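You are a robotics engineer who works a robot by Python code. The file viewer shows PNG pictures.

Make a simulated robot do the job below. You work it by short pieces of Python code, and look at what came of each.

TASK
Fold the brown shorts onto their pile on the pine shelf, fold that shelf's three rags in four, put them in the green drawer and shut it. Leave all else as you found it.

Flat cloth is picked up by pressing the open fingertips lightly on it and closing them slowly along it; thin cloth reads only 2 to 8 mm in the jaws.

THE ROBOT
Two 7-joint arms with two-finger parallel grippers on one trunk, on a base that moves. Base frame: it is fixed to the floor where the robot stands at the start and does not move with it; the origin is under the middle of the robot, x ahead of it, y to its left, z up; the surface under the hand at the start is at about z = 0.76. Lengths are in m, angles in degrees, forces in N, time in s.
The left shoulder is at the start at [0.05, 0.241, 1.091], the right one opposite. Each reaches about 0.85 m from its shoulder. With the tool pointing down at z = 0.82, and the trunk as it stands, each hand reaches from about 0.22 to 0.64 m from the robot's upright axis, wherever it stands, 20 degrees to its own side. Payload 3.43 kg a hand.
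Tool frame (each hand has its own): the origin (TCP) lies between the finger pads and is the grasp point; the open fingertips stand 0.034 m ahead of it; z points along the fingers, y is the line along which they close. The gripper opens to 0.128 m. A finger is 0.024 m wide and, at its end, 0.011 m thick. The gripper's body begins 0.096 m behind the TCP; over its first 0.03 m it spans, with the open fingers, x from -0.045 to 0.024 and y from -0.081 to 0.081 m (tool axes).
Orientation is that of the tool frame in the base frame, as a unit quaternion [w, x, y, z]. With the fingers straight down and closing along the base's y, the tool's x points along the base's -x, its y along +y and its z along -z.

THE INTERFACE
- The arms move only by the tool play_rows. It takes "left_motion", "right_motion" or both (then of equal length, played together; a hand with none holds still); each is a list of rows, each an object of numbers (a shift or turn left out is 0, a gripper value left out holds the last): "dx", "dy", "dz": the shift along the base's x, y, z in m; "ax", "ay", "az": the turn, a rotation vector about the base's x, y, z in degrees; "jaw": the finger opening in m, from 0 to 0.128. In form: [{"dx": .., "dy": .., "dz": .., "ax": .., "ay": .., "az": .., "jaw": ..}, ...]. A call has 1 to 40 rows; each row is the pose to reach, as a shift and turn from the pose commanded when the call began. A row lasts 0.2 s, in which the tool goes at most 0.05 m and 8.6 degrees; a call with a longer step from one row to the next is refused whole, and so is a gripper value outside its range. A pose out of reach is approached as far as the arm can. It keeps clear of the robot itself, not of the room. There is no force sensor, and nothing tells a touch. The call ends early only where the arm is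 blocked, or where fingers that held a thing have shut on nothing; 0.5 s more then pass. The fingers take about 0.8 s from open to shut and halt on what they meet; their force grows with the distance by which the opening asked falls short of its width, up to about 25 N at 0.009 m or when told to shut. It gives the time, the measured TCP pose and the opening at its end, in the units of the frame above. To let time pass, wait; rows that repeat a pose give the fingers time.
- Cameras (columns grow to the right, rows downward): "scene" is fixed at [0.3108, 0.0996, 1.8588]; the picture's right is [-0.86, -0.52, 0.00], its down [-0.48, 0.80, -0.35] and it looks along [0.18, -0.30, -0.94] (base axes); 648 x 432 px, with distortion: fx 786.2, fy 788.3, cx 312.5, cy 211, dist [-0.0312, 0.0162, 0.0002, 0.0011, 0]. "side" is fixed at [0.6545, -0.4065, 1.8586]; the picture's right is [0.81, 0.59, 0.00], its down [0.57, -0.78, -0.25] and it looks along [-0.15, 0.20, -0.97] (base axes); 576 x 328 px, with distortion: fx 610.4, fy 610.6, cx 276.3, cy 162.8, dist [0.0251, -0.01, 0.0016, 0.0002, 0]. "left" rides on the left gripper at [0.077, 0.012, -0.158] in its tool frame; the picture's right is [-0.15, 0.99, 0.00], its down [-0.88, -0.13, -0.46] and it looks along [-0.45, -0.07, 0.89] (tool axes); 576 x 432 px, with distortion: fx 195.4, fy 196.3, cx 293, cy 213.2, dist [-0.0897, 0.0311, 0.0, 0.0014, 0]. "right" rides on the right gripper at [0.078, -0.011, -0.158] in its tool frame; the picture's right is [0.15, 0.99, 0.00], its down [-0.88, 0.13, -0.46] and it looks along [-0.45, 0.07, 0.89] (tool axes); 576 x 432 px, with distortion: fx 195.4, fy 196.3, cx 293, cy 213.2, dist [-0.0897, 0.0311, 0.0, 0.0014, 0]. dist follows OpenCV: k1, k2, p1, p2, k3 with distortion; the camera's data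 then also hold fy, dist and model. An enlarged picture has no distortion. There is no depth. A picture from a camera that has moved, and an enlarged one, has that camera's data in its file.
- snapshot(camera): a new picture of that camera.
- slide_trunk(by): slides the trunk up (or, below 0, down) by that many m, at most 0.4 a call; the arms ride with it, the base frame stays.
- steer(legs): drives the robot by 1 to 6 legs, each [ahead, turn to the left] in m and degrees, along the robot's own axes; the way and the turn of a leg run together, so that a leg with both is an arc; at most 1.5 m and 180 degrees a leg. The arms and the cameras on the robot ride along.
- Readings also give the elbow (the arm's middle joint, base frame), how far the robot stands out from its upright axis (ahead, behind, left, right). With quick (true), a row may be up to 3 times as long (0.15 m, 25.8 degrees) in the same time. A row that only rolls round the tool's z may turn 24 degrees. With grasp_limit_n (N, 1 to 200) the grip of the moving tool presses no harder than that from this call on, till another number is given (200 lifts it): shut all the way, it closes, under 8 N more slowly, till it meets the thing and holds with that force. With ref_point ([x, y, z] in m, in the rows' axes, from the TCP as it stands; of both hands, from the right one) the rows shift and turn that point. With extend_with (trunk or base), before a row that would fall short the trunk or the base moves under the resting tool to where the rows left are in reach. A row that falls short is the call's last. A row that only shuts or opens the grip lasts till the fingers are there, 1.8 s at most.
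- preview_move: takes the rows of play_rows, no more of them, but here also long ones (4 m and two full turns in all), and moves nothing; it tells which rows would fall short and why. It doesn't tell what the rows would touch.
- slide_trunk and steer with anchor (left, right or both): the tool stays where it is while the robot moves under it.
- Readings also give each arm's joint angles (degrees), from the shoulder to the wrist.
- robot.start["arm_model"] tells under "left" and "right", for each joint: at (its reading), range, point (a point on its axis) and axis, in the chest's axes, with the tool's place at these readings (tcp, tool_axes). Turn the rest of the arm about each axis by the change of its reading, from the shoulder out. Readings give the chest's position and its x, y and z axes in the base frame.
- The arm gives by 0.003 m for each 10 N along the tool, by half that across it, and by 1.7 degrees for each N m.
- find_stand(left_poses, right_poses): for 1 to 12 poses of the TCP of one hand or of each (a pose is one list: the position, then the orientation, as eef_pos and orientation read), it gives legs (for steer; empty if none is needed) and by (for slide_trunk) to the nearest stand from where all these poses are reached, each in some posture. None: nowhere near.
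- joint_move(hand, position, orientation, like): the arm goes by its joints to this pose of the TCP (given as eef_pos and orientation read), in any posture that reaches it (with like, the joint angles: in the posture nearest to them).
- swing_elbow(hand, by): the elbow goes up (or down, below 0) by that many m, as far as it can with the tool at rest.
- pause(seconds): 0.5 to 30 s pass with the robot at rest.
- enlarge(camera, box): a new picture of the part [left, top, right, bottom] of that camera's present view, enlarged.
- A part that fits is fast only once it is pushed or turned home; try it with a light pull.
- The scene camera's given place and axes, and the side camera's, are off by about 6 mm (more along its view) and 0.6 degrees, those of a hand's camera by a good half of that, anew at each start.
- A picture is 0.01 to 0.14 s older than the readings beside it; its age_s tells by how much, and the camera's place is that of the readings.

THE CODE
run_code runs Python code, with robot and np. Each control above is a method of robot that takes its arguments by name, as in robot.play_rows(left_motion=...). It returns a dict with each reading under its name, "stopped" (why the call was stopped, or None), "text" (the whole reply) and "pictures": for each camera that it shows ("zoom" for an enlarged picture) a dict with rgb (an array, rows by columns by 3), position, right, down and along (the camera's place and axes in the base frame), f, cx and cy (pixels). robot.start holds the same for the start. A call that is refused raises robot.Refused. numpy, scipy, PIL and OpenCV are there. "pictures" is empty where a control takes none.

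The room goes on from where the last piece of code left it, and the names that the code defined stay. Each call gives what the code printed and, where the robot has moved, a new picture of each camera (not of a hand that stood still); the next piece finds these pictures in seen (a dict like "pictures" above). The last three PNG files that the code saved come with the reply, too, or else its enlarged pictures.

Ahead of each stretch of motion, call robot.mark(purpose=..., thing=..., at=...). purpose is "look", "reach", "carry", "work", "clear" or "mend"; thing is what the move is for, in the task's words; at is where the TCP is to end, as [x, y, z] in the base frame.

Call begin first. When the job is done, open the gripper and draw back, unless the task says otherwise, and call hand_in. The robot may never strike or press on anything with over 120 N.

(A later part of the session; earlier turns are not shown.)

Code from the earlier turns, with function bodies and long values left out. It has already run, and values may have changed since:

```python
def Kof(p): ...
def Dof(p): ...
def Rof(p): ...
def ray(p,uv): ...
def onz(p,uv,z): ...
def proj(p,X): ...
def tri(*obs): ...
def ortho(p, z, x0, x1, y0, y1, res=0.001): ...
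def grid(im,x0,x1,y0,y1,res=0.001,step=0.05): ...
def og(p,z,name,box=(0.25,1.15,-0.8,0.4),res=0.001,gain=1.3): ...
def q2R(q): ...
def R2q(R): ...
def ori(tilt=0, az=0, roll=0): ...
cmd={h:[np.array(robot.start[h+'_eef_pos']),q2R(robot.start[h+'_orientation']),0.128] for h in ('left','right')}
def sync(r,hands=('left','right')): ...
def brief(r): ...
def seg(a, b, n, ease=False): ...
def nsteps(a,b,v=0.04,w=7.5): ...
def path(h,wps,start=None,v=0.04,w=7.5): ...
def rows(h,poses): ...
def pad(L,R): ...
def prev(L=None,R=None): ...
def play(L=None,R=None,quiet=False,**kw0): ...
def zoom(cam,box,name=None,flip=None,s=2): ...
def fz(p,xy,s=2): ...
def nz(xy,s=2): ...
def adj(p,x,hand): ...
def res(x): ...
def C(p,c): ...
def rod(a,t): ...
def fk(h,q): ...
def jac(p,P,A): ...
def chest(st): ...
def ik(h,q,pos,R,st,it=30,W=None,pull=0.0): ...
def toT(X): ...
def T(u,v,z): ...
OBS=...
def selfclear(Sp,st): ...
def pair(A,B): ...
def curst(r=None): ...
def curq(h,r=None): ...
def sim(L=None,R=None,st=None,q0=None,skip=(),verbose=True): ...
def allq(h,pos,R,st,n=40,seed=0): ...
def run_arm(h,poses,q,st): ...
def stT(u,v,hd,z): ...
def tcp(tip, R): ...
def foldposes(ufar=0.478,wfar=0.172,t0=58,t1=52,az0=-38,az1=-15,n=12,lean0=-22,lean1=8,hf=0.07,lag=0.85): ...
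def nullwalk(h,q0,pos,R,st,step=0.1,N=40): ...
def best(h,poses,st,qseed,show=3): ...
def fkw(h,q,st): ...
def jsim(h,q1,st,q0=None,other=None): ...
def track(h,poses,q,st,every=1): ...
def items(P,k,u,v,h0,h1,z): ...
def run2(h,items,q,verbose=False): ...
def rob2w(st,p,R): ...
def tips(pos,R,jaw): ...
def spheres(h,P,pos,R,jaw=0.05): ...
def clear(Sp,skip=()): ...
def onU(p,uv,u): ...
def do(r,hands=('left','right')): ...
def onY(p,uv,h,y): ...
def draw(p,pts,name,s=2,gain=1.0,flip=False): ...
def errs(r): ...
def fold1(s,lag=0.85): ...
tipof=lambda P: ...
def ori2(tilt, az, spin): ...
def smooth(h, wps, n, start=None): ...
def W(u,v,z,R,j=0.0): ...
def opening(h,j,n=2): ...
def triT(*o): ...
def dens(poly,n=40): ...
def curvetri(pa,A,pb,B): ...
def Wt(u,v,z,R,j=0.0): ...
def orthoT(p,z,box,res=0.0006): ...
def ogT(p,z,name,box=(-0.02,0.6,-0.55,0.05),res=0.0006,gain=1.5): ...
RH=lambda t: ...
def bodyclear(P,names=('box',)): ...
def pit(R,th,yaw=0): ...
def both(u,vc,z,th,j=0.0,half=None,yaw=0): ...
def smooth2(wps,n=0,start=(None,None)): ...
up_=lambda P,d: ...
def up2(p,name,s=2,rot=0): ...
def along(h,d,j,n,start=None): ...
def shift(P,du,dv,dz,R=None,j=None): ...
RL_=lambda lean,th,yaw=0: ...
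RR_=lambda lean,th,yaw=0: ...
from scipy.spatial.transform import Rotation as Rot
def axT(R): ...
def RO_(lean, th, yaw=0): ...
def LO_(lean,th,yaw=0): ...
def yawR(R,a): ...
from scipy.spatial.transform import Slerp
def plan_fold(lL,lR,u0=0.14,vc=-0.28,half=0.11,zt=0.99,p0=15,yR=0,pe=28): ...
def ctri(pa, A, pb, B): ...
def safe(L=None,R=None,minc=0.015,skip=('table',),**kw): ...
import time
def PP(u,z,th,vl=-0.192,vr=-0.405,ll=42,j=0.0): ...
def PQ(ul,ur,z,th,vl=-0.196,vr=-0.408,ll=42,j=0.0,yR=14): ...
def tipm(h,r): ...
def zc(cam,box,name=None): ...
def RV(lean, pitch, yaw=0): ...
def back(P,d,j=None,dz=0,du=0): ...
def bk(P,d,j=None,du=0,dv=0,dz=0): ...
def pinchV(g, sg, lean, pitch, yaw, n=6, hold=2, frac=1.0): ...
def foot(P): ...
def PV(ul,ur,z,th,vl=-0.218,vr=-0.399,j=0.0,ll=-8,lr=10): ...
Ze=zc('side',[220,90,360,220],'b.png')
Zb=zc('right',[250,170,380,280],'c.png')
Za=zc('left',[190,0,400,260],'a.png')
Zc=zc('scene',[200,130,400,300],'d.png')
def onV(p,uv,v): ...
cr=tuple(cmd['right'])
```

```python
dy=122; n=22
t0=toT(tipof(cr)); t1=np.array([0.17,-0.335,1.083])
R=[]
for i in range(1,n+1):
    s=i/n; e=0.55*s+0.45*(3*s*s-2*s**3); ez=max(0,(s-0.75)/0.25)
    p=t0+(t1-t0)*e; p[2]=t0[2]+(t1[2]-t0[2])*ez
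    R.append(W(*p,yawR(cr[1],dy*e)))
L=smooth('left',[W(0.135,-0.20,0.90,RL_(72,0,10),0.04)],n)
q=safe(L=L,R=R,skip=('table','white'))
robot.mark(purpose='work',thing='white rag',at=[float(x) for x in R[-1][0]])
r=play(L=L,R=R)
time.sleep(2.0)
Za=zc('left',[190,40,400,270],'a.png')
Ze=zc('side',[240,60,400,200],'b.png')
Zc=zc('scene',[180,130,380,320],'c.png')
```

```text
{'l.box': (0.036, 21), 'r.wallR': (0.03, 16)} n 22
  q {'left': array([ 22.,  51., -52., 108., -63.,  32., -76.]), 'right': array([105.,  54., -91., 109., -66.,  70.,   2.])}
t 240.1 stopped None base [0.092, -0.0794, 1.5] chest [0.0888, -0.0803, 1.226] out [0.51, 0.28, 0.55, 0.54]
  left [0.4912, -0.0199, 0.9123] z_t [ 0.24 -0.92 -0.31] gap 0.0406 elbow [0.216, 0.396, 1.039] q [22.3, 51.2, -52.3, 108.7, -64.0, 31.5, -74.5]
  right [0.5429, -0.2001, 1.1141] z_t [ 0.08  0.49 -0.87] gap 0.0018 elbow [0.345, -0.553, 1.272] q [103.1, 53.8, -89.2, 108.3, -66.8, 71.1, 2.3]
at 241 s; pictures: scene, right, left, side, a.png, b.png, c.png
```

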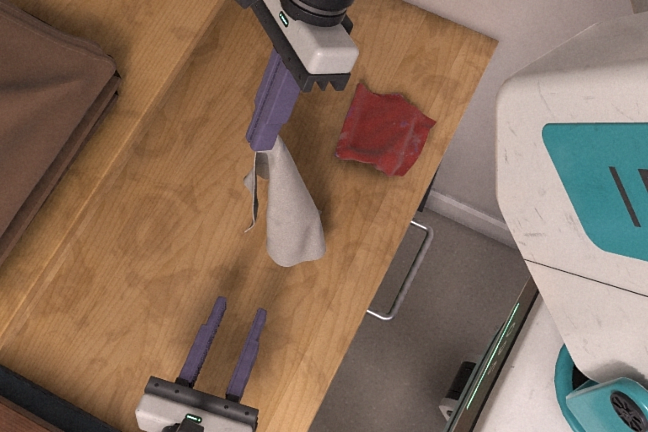

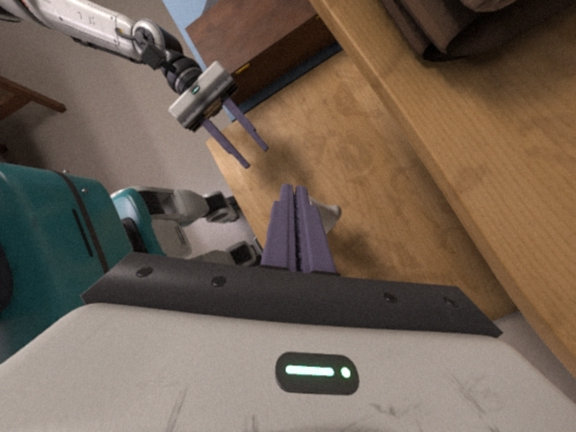

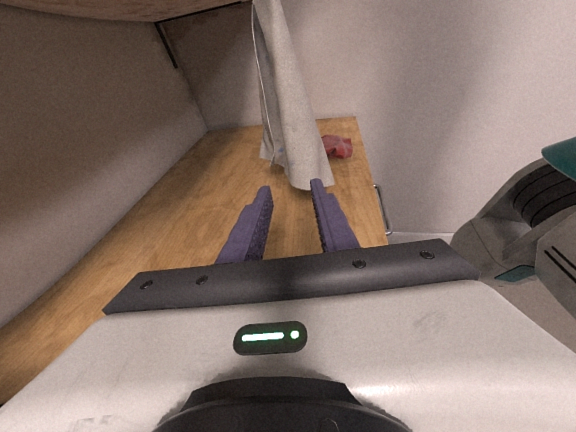

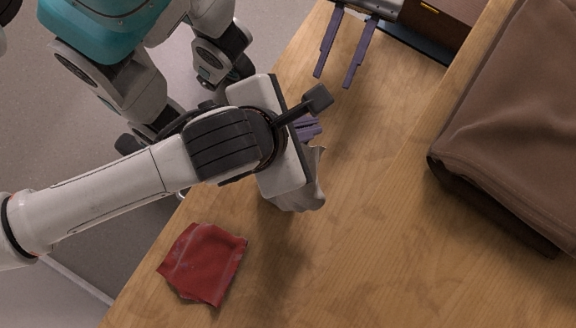

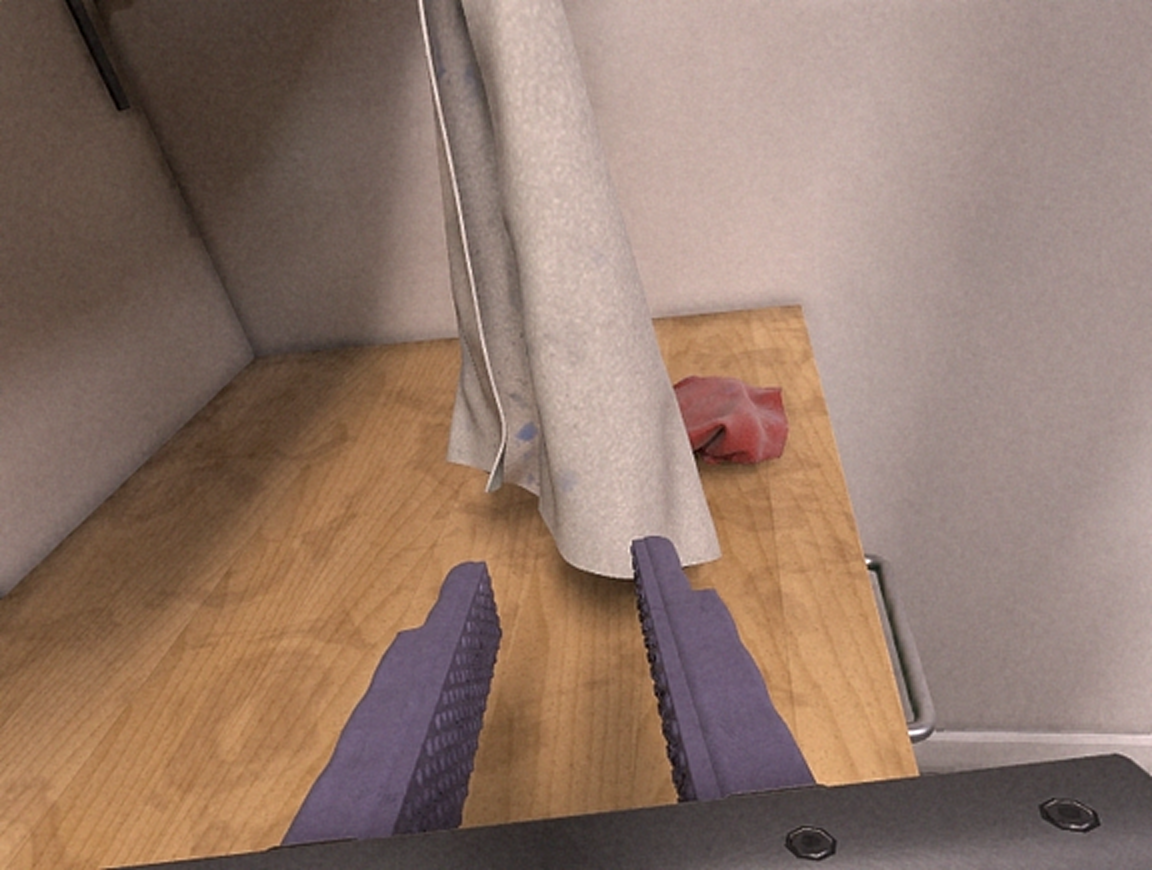

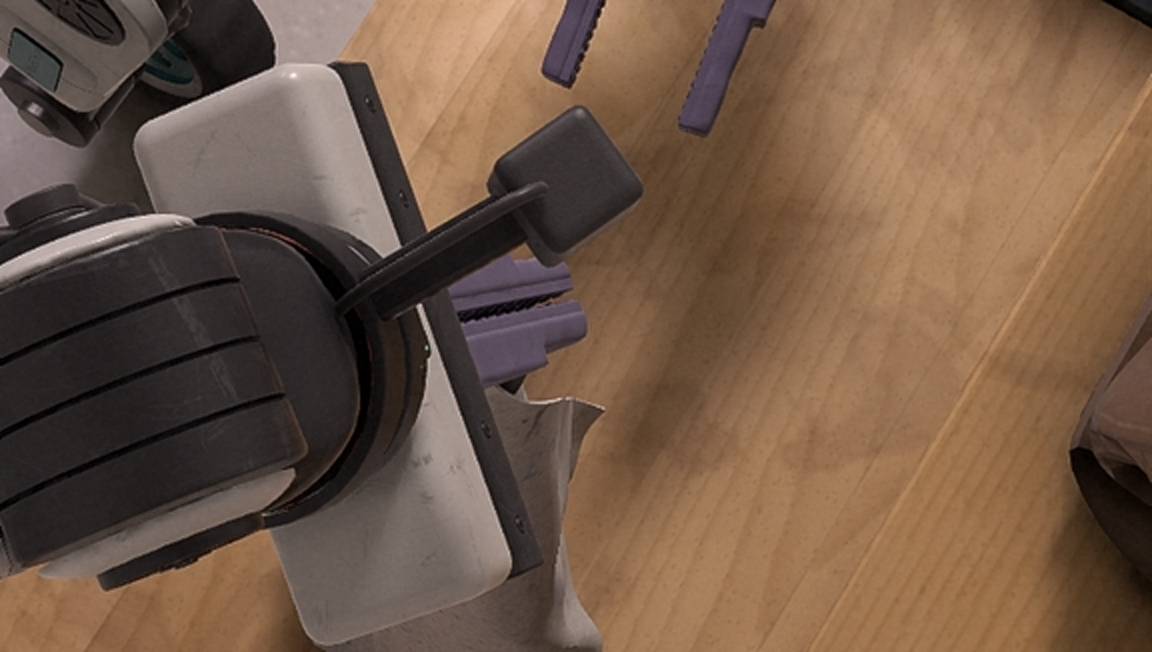

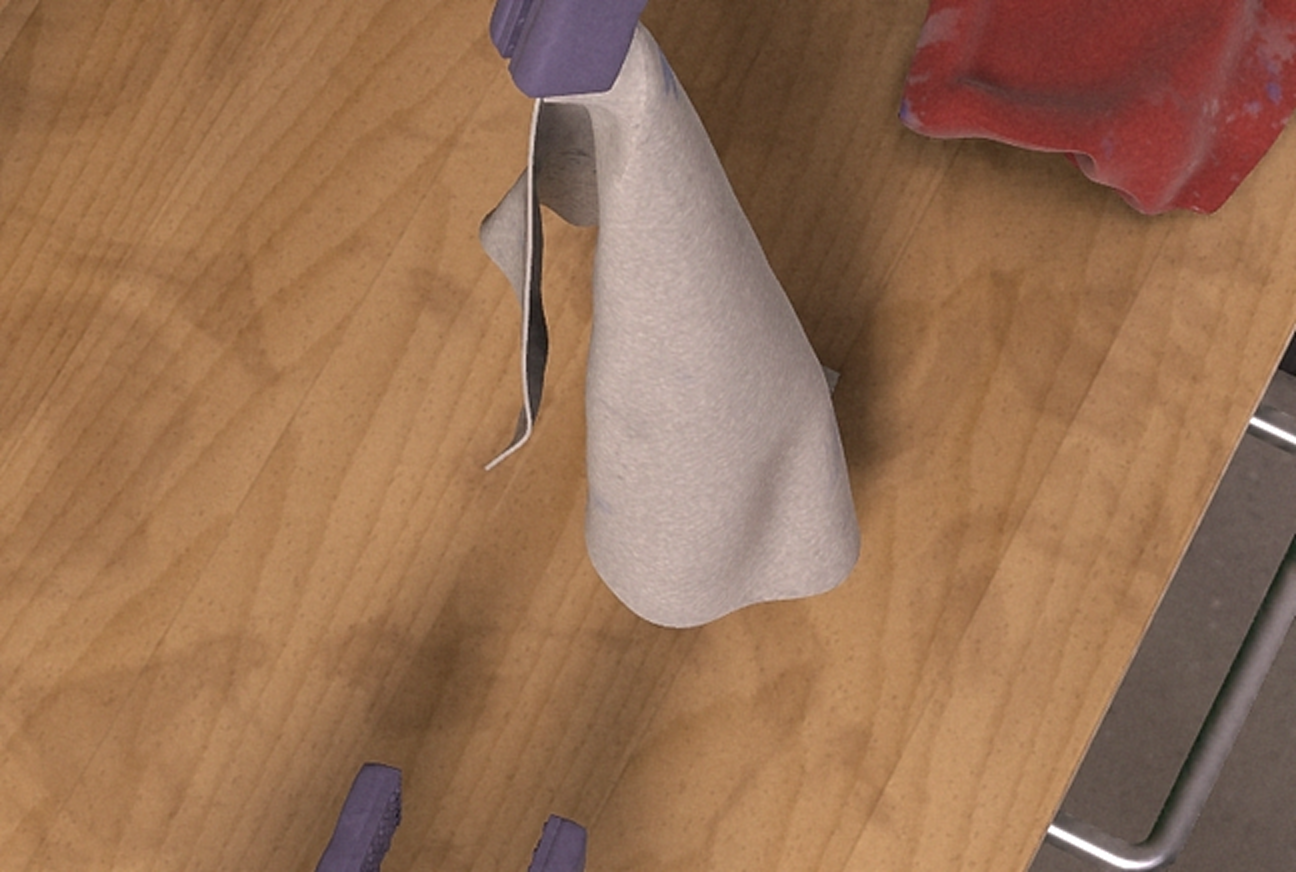

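```python
print(triT((Za,nz((487,491))),(Zc,nz((487,468))),(Ze,nz((605,408)))))
o=ctri(Za,[(497,460),(504,425),(490,365),(465,240),(440,110)],Zc,[(487,468),(510,450),(527,435),(525,380),(527,300),(529,200),(540,100)])
o=ctri(Za,[(490,470),(470,466),(448,461)],Ze,[(605,408),(580,445),(568,490),(562,540),(570,600),(600,645)])
print('cone',onV(Za,nz((540,500)),-0.33))
print([toT(onz(Zc,nz(p),0.86)).round(3).tolist() for p in [(588,540),(592,400),(680,627)]])
```

```text
(array([ 0.1836, -0.2926,  0.8825]), array([0.0021, 0.001 , 0.0012]))
(497, 460) [ 0.178 -0.291  0.897] 0.0
(504, 425) [ 0.172 -0.293  0.911] 0.0
(490, 365) [ 0.168 -0.279  0.941] 0.0
(465, 240) [ 0.184 -0.332  0.966] 0.0
(440, 110) [ 0.189 -0.354  1.003] 0.0
(490, 470) [ 0.183 -0.295  0.891] 0.0
(470, 466) [ 0.215 -0.358  0.857] 0.0001
(448, 461) [ 0.226 -0.362  0.859] 0.0018
cone [ 0.174  -0.33    0.8528]
[[0.151, -0.292, 0.86], [0.17, -0.331, 0.86], [0.116, -0.281, 0.86]]
at 241 s; pictures: none, as the robot has not moved
```

```python
Rl=RL_(68,0,22)
gA=W(0.190,-0.314,0.884,Rl,0.032)
L=smooth('left',[bk(gA,0.05,j=0.034),gA],6)
q=safe(L=L,skip=('table','white'))
robot.mark(purpose='reach',thing='white rag',at=[float(x) for x in gA[0]])
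r=play(L=L)
Za=zc('left',[230,130,350,240],'a.png')
Zc=zc('scene',[190,170,320,290],'c.png')
```

```text
{'l.step': (-25.131, 2)} n 6
  q {'left': array([  34.,   32.,  -66.,  103., -125.,   22.,  -12.]), 'right': array([103.,  54., -89., 108., -67.,  71.,   2.])}
t 242.2 stopped None base [0.092, -0.0794, 1.5] chest [0.0889, -0.0801, 1.2257] out [0.51, 0.28, 0.46, 0.54]
  left [0.5484, -0.1323, 0.898] z_t [ 0.41 -0.83 -0.38] gap 0.0336 elbow [0.287, 0.315, 1.004] q [33.8, 31.9, -65.6, 103.0, -124.7, 22.2, -12.6]
  right [0.5426, -0.1998, 1.1142] z_t [ 0.08  0.49 -0.87] gap 0.0018 elbow [0.344, -0.553, 1.275] q [104.6, 53.8, -90.9, 108.5, -66.2, 70.3, 2.2]
at 243 s; pictures: scene, left, side, a.png, c.png
```

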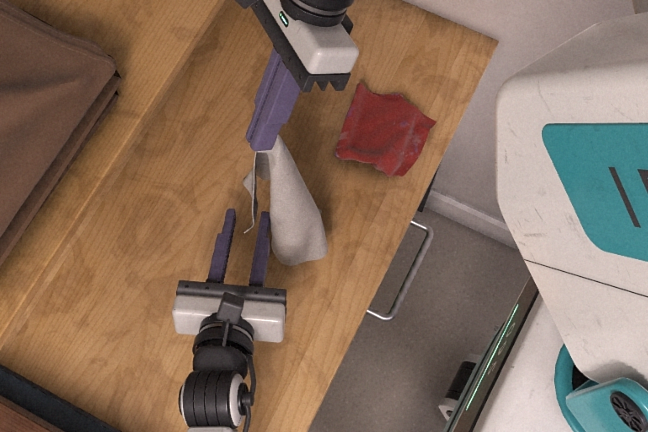

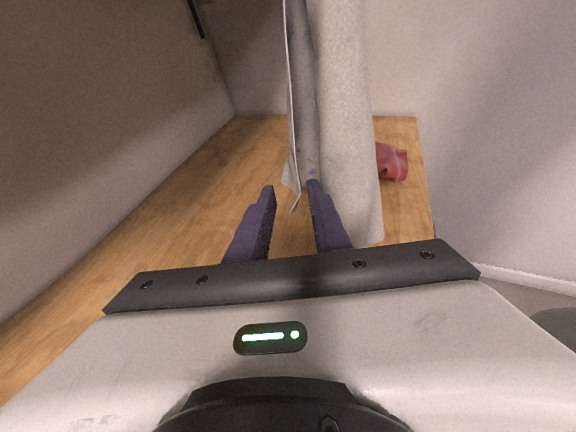

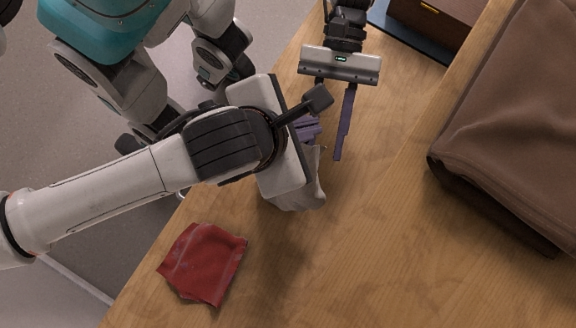

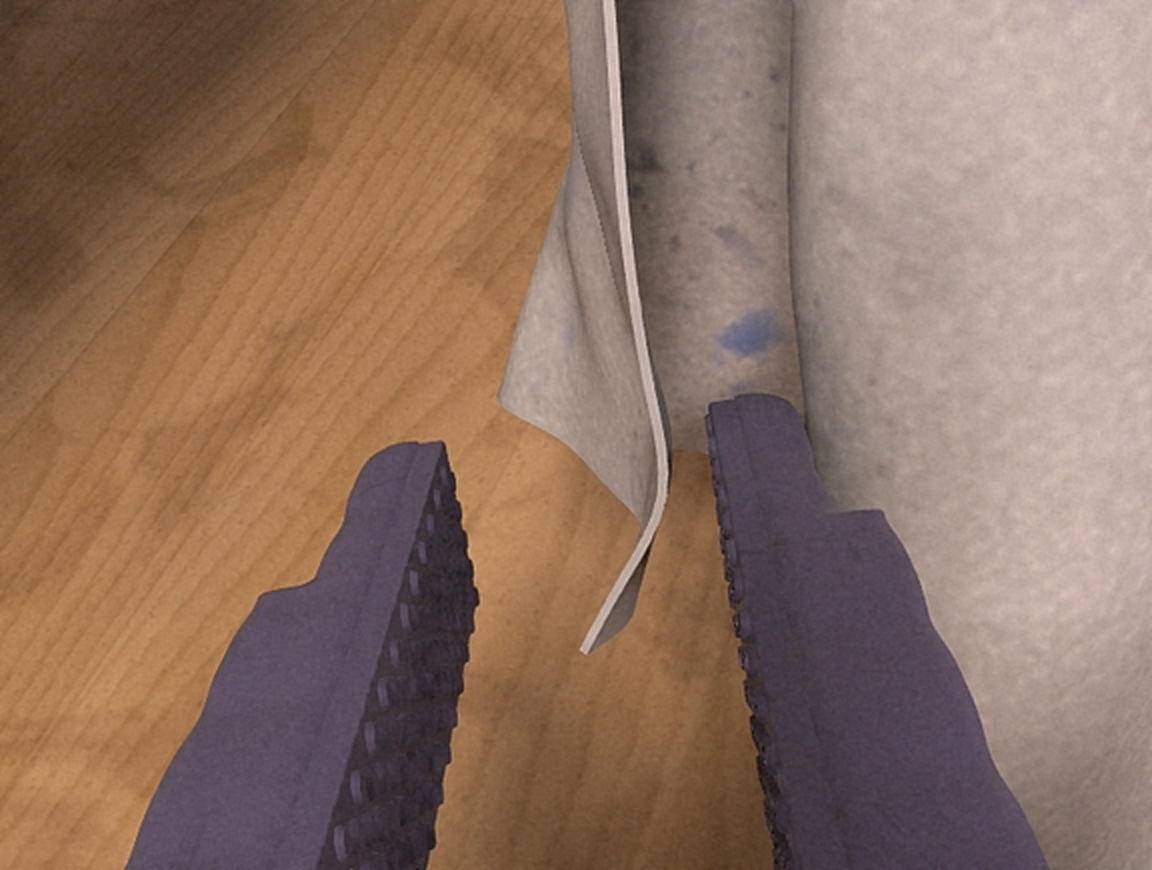

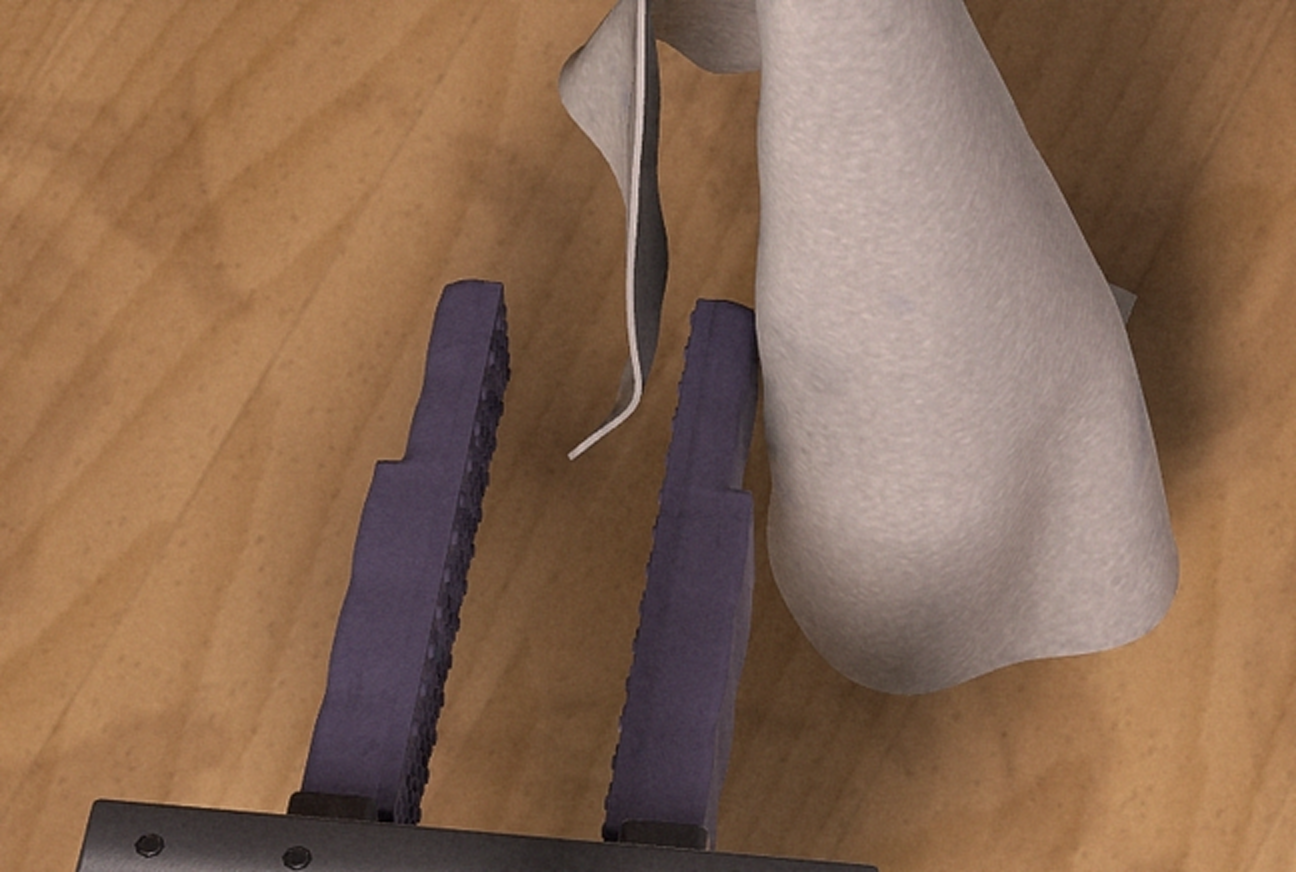

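```python
cl=tuple(cmd['left']); cr=tuple(cmd['right'])
g2=shift(cl,-0.002,0,0,j=0.0)
Lc=seg(cl,g2,3)+[g2]
hl=W(0.15,-0.185,1.045,RL_(18,14)); hr=W(0.15,-0.40,1.06,RO_(-27,13,20))
sl=Slerp([0,1],Rot.concatenate([g2[1],hl[1]])); sr=Slerp([0,1],Rot.concatenate([cr[1],hr[1]]))
L,R=smooth2([(W(0.18,-0.255,0.93,sl(0.3)),W(0.17,-0.36,1.085,sr(0.33))),(W(0.165,-0.21,0.99,sl(0.65)),W(0.16,-0.385,1.078,sr(0.67))),(hl,hr)],start=(g2,None))
print([round(float(np.linalg.norm(tipof(a)-tipof(b))),3) for a,b in zip(L,R)])
q=safe(L=L,R=R,skip=('table','white'))
r=play(L=Lc)
if 0.001<r['left_finger_gap']<0.003:
    robot.mark(purpose='work',thing='white rag',at=[float(x) for x in hl[0]])
    r=play(L=L,R=R)
    time.sleep(1.0)
Za=zc('left',[170,40,410,300],'a.png')
Ze=zc('side',[200,20,420,220],'b.png')
Zc=zc('scene',[170,70,400,330],'c.png')
```

```text
[0.195, 0.191, 0.188, 0.187, 0.186, 0.186, 0.188, 0.19, 0.193, 0.196, 0.199, 0.203, 0.207, 0.212, 0.216]
{'r.wallR': (0.025, 3), 'pair': (0.04, 14)} n 15
  q {'left': array([  79.,   32.,  -64.,  120., -101.,   93.,   -6.]), 'right': array([ 117.,   31., -104.,  121.,  -93.,   98.,  157.])}
t 249.2 stopped None base [0.092, -0.0794, 1.5] chest [0.0889, -0.0802, 1.2257] out [0.51, 0.28, 0.46, 0.54]
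  left [0.5468, -0.1325, 0.8981] z_t [ 0.41 -0.83 -0.38] gap 0.0021 elbow [0.285, 0.315, 1.002] q [33.3, 31.9, -65.2, 103.4, -125.4, 22.4, -12.3]
  right [0.5427, -0.2, 1.1142] z_t [ 0.08  0.49 -0.87] gap 0.0018 elbow [0.344, -0.553, 1.275] q [104.5, 53.8, -90.8, 108.4, -66.2, 70.3, 2.2]
t 252.8 stopped None base [0.092, -0.0794, 1.5] chest [0.0888, -0.0803, 1.227] out [0.46, 0.28, 0.46, 0.44]
  left [0.5049, -0.0254, 1.0775] z_t [ 0.25 -0.28 -0.93] gap 0.0021 elbow [0.399, 0.315, 1.182] q [78.7, 31.4, -63.8, 119.2, -101.4, 94.0, -6.3]
  right [0.5171, -0.2382, 1.0913] z_t [ 0.37 -0.33 -0.87] gap 0.0018 elbow [0.398, -0.455, 1.346] q [116.4, 30.7, -103.4, 121.5, -93.1, 98.4, 156.9]
at 255 s; pictures: scene, right, left, side, a.png, b.png, c.png
```

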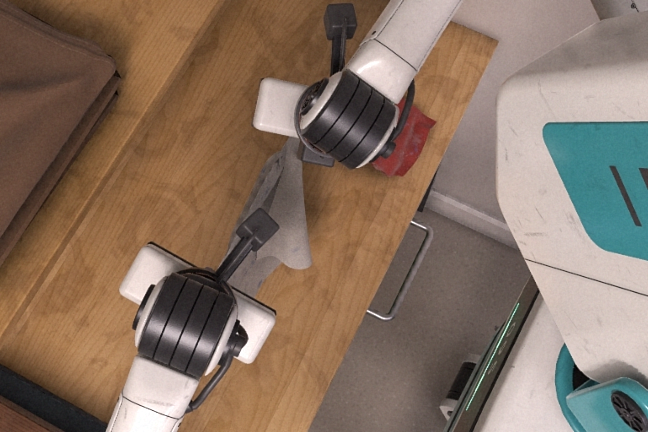

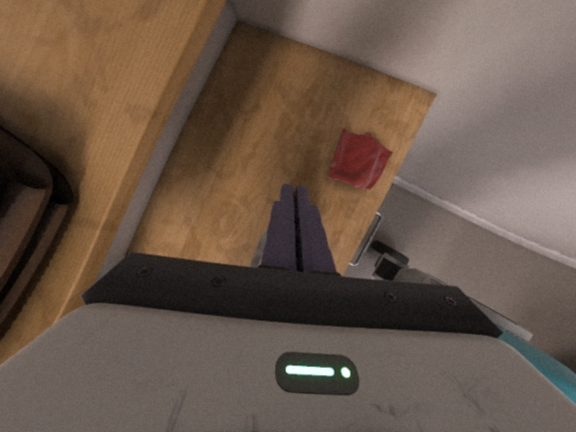

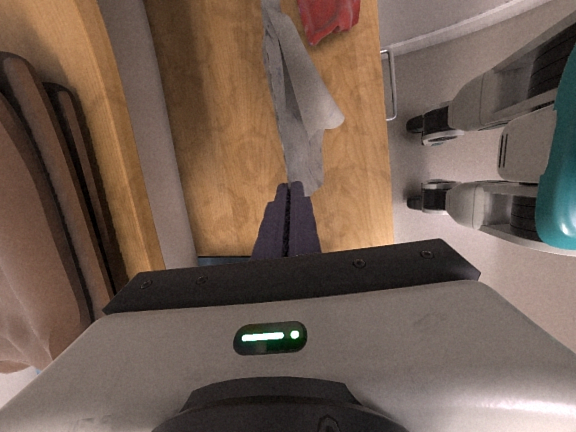

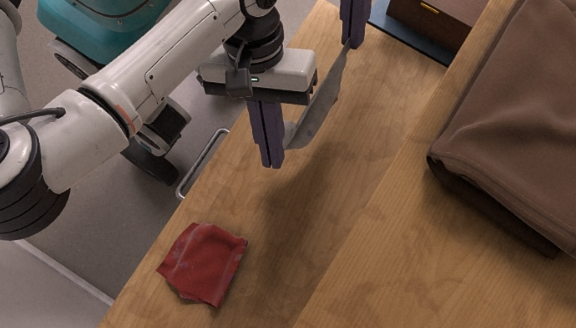

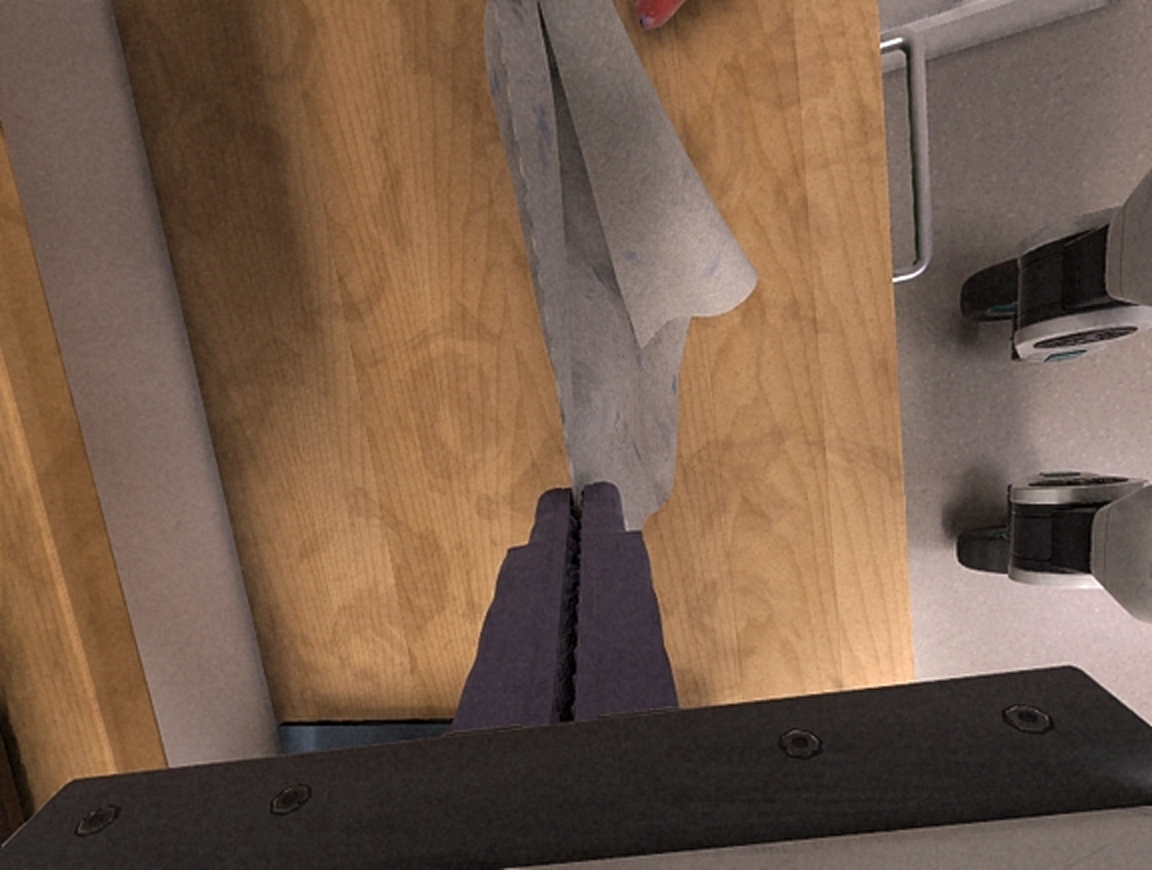

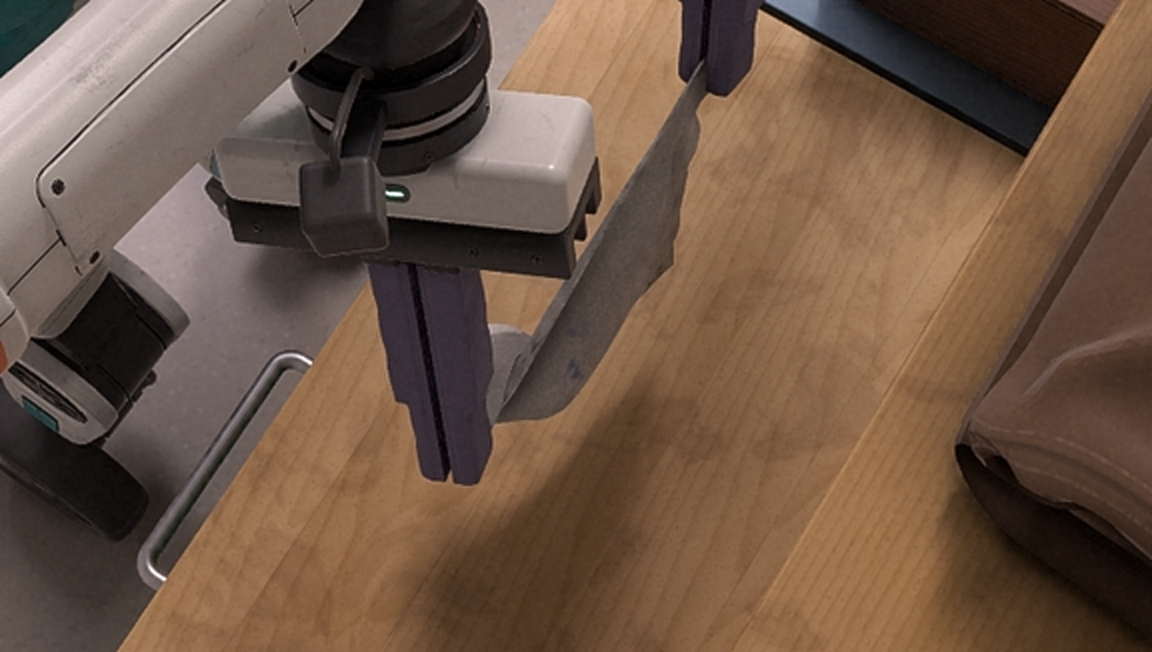

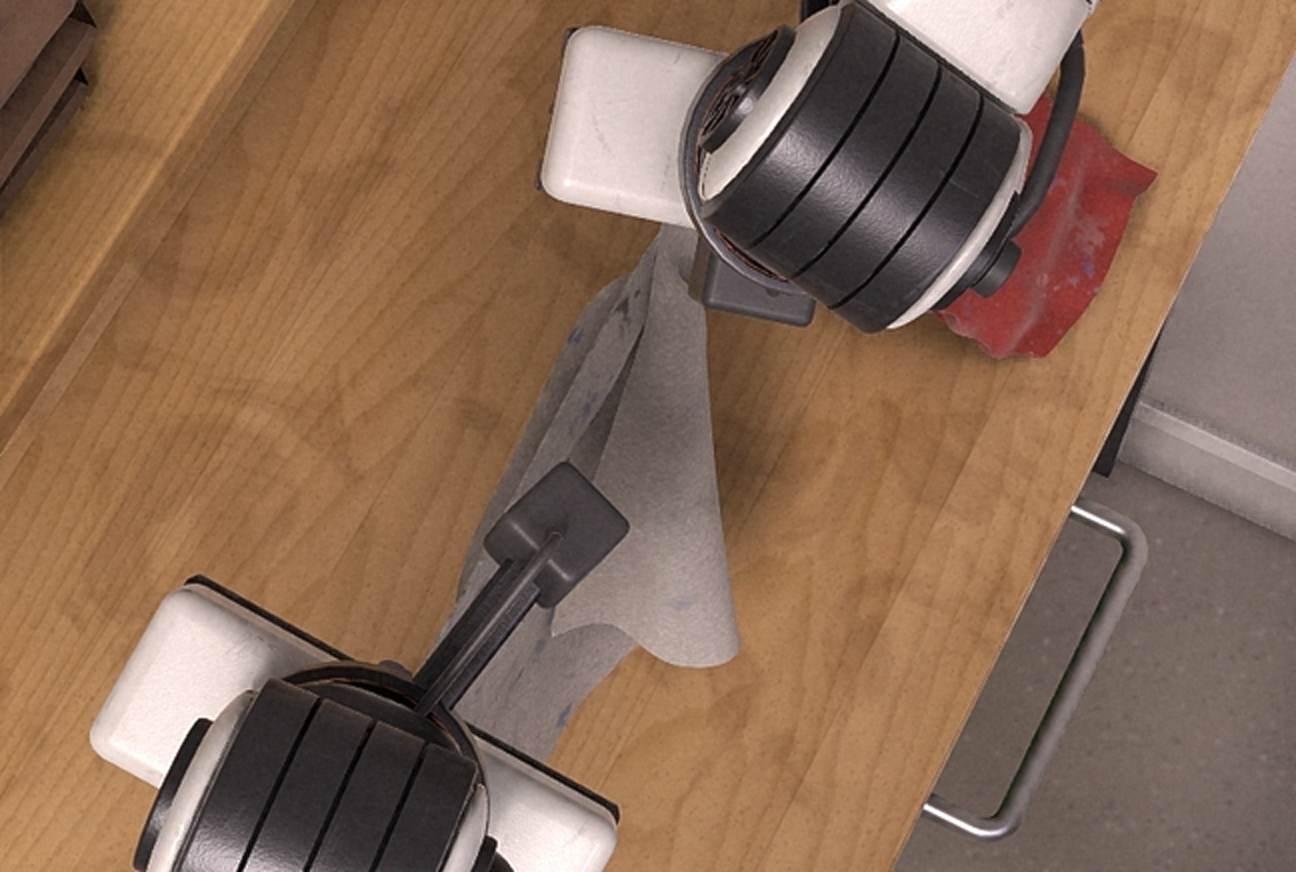

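```python
Za=zc('left',[215,0,365,140],'a.png')
Ze=zc('side',[250,95,340,175],'b.png')
Zb=zc('right',[235,170,345,275],'c.png')
```

```text
at 255 s; pictures: a.png, b.png, c.png
```

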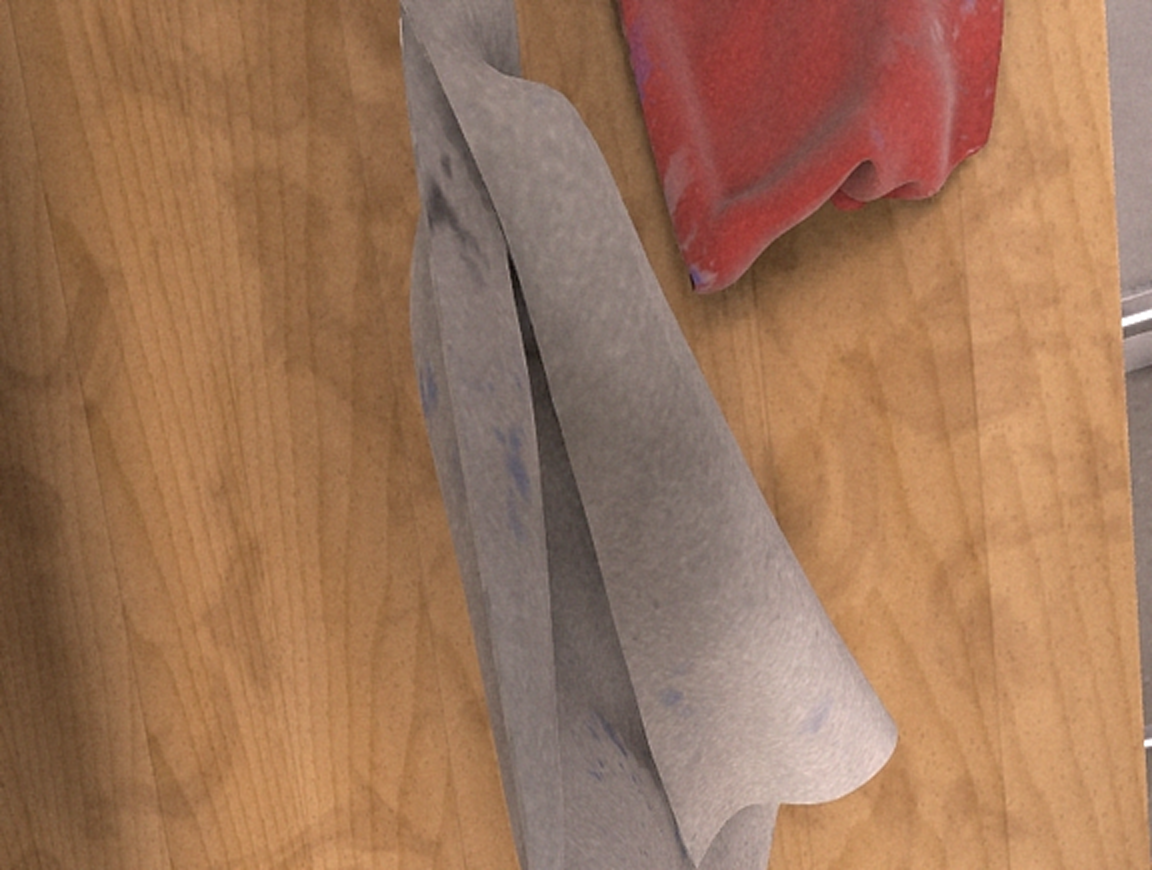

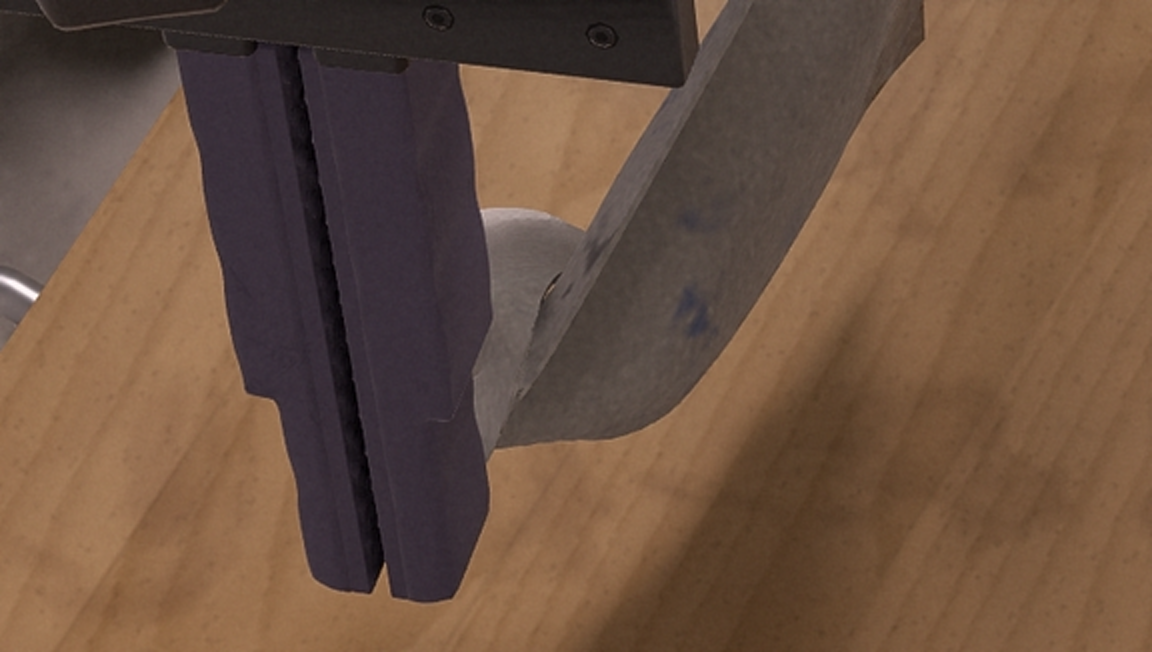

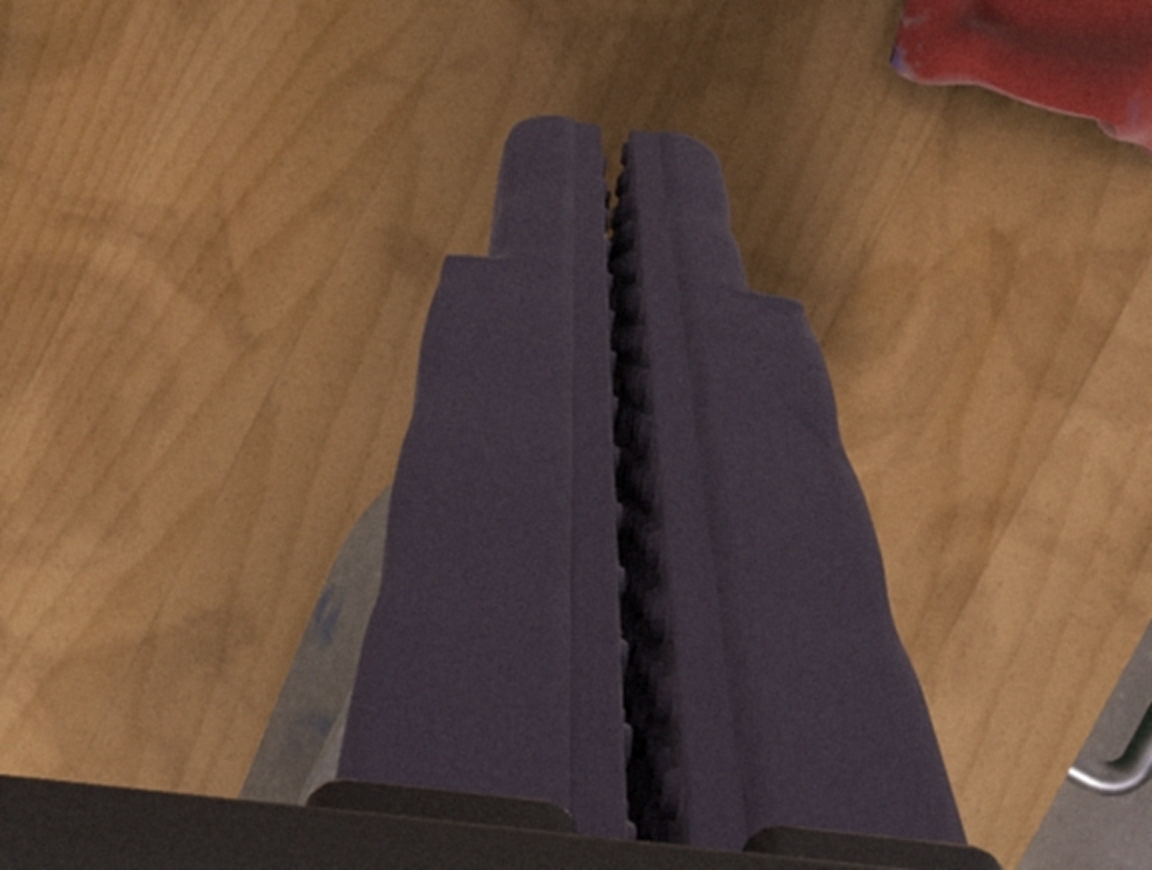

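```python
OBS['red']=([0.03,-0.625,0.76],[0.17,-0.485,0.797]); OBS.pop('white',None)
cl=tuple(cmd['left']); cr=tuple(cmd['right'])
def planU(vl,uh,yw):
    vr=vl-0.212
    wr=[W(0.16,-0.37,1.06,yawR(cr[1],60)),W(0.175,vr-0.02,1.055,yawR(cr[1],120)),W(0.19,vr,1.05,RV(0,60,yw)),W(uh,vr,1.04,RV(0,88,yw))]
    wl=[W(0.16,-0.16,1.045,RL_(16,16)),W(0.175,vl-0.02,1.04,RL_(14,18)),W(0.19,vl,1.035,RL_(12,20)),W(uh,vl,1.03,RL_(10,22))]
    A=smooth2(list(zip(wl,wr)))
    B=smooth2([(W(uh+0.01,vl,0.98,RL_(10,20)),W(uh+0.01,vr-0.005,0.99,RV(0,88,yw))),(W(uh-0.06,vl,0.91,RL_(10,8)),W(uh-0.06,vr-0.005,0.92,RV(10,82,yw-8))),(W(uh-0.125,vl,0.85,RL_(10,0)),W(uh-0.125,vr-0.005,0.862,RV(20,72,yw-20)))],start=(A[0][-1],A[1][-1]))
    Cc=smooth2([(W(uh-0.07,vl,0.835,RL_(10,-12)),W(uh-0.06,vr-0.005,0.85,RV(32,58,30))),(W(uh-0.015,vl,0.776,RL_(10,-22)),W(uh,vr-0.005,0.79,RV(38,45,5)))],start=(B[0][-1],B[1][-1]))
    return A,B,Cc
for vl,uh,yw in [(-0.10,0.20,80),(-0.10,0.20,65),(-0.085,0.21,75)]:
    print('--',vl,uh,yw); q=None
    for S in planU(vl,uh,yw):
        q,d=sim(L=S[0],R=S[1],q0=q); print('     table',d['r.table'],d['l.table'])
```

```text
-- -0.1 0.2 80
{'r.shelf': (0.027, 20), 'r.wallR': (0.01, 19)} n 23
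  q {'left': array([  77.,   42.,  -66.,  122., -109.,   94.,  -16.]), 'right': array([  51.,   59.,  -69.,   92.,  -13.,   51., -104.])}
     table (0.235, 22) (0.336, 22)
{'l.shelf': (0.041, 1), 'r.wallR': (-0.001, 6)} n 7
  q {'left': array([  57.,   45.,  -76.,  123., -112.,   84.,  -12.]), 'right': array([  22.,   70.,  -72.,  112.,   -2.,   22., -117.])}
     table (0.096, 6) (0.167, 6)
{'l.shelf': (0.003, 4), 'l.blueshelf': (0.047, 5), 'l.pile': (0.024, 4), 'r.wallR': (-0.0, 0), 'r.red': (0.033, 5)} n 6
  q {'left': array([ 61.,  22., -76.,  60., -93.,  89., -50.]), 'right': array([  15.,   48.,  -56.,  109.,   14.,  -25., -102.])}
     table (0.052, 5) (0.082, 5)
-- -0.1 0.2 65
{'r.step': (-24.274, 20), 'r.wallR': (-0.006, 19)} n 22
  q {'left': array([  77.,   42.,  -66.,  122., -109.,   94.,  -16.]), 'right': array([  35.,   65.,  -57.,  109.,  -11.,   29., -108.])}
     table (0.235, 21) (0.336, 21)
{'l.shelf': (0.041, 1), 'r.wallR': (0.011, 4)} n 7
  q {'left': array([  57.,   45.,  -76.,  123., -112.,   84.,  -12.]), 'right': array([ -14.,   63.,  -39.,  121.,    7.,    7., -133.])}
     table (0.096, 6) (0.167, 6)
{'l.shelf': (0.001, 3), 'l.blueshelf': (0.047, 4), 'l.pile': (0.024, 3), 'r.wallR': (0.015, 1), 'r.red': (0.033, 4)} n 5
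  q {'left': array([ 61.,  22., -76.,  60., -93.,  89., -50.]), 'right': array([  11.,   46.,  -51.,  109.,   19.,  -26., -110.])}
     table (0.052, 4) (0.082, 4)
-- -0.085 0.21 75
{'r.shelf': (0.038, 20), 'r.wallR': (0.008, 19)} n 23
  q {'left': array([  77.,   45.,  -65.,  120., -109.,   93.,  -19.]), 'right': array([  46.,   58.,  -65.,   97.,  -15.,   43., -103.])}
     table (0.235, 22) (0.336, 22)
{'l.shelf': (0.031, 1), 'r.wallR': (0.007, 6)} n 7
  q {'left': array([  57.,   47.,  -75.,  122., -111.,   83.,  -16.]), 'right': array([  12.,   66.,  -62.,  115.,   -3.,   15., -118.])}
     table (0.096, 6) (0.167, 6)
{'l.shelf': (-0.001, 4), 'l.box': (0.038, 5), 'l.blueshelf': (0.03, 5), 'l.pile': (0.018, 4), 'r.wallR': (0.009, 0), 'r.red': (0.045, 5)} n 6
  q {'left': array([ 62.,  22., -76.,  57., -93.,  90., -53.]), 'right': array([ 21.,  46., -61., 108.,  10., -26., -96.])}
     table (0.052, 5) (0.082, 5)
at 255 s; pictures: none, as the robot has not moved
```

```python
oR=(cr[0],cr[1],0.03)
hl=W(0.13,-0.185,1.082,RL_(-15,12,-65))
pr=W(0.135,-0.325,0.90,RO_(74,0,18),0.04)
sl=Slerp([0,1],Rot.concatenate([cl[1],hl[1]])); sr=Slerp([0,1],Rot.concatenate([cr[1],pr[1]]))
L,R=smooth2([(W(0.148,-0.18,1.07,sl(0.15)),W(0.16,-0.40,1.04,sr(0.15),0.035)),(W(0.14,-0.18,1.092,sl(0.5)),W(0.16,-0.365,0.98,sr(0.45),0.04)),(W(0.133,-0.183,1.094,sl(0.85)),W(0.145,-0.335,0.93,sr(0.8),0.04)),(hl,pr)],start=(None,oR))
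L=[cl]*2+L; R=[oR]*2+R
q,d=sim(L=L,R=R)
```

```text
{'l.lim': (9.029, 12), 'r.shelf': (0.031, 11), 'r.wallR': (0.035, 9), 'pair': (0.04, 0)} n 14
  q {'left': array([ 92.,  21., -70., 118., -98., 106., -57.]), 'right': array([ 59.,  44., -86.,  65., -27.,  81.,  67.])}
at 255 s; pictures: none, as the robot has not moved
```

```python
robot.mark(purpose='mend',thing='white rag',at=[float(x) for x in pr[0]])
r=play(L=L,R=R)
time.sleep(2.0)
Zb=zc('right',[190,70,410,280],'a.png')
Ze=zc('side',[250,0,430,160],'b.png')
Zc=zc('scene',[170,200,370,400],'c.png')
```

```text
t 259.0 stopped None base [0.092, -0.0794, 1.5] chest [0.0889, -0.0802, 1.226] out [0.56, 0.28, 0.4, 0.5]
  left [0.4817, -0.0357, 1.1152] z_t [ 0.33 -0.04 -0.94] gap 0.0021 elbow [0.416, 0.272, 1.289] q [101.7, 22.8, -79.1, 118.0, -92.5, 97.2, -55.8]
  right [0.5224, -0.2061, 0.9107] z_t [-0.36  0.89 -0.27] gap 0.0378 elbow [0.354, -0.514, 1.104] q [58.7, 43.7, -85.1, 65.3, -27.4, 80.8, 67.0]
at 261 s; pictures: scene, right, left, side, a.png, b.png, c.png
```

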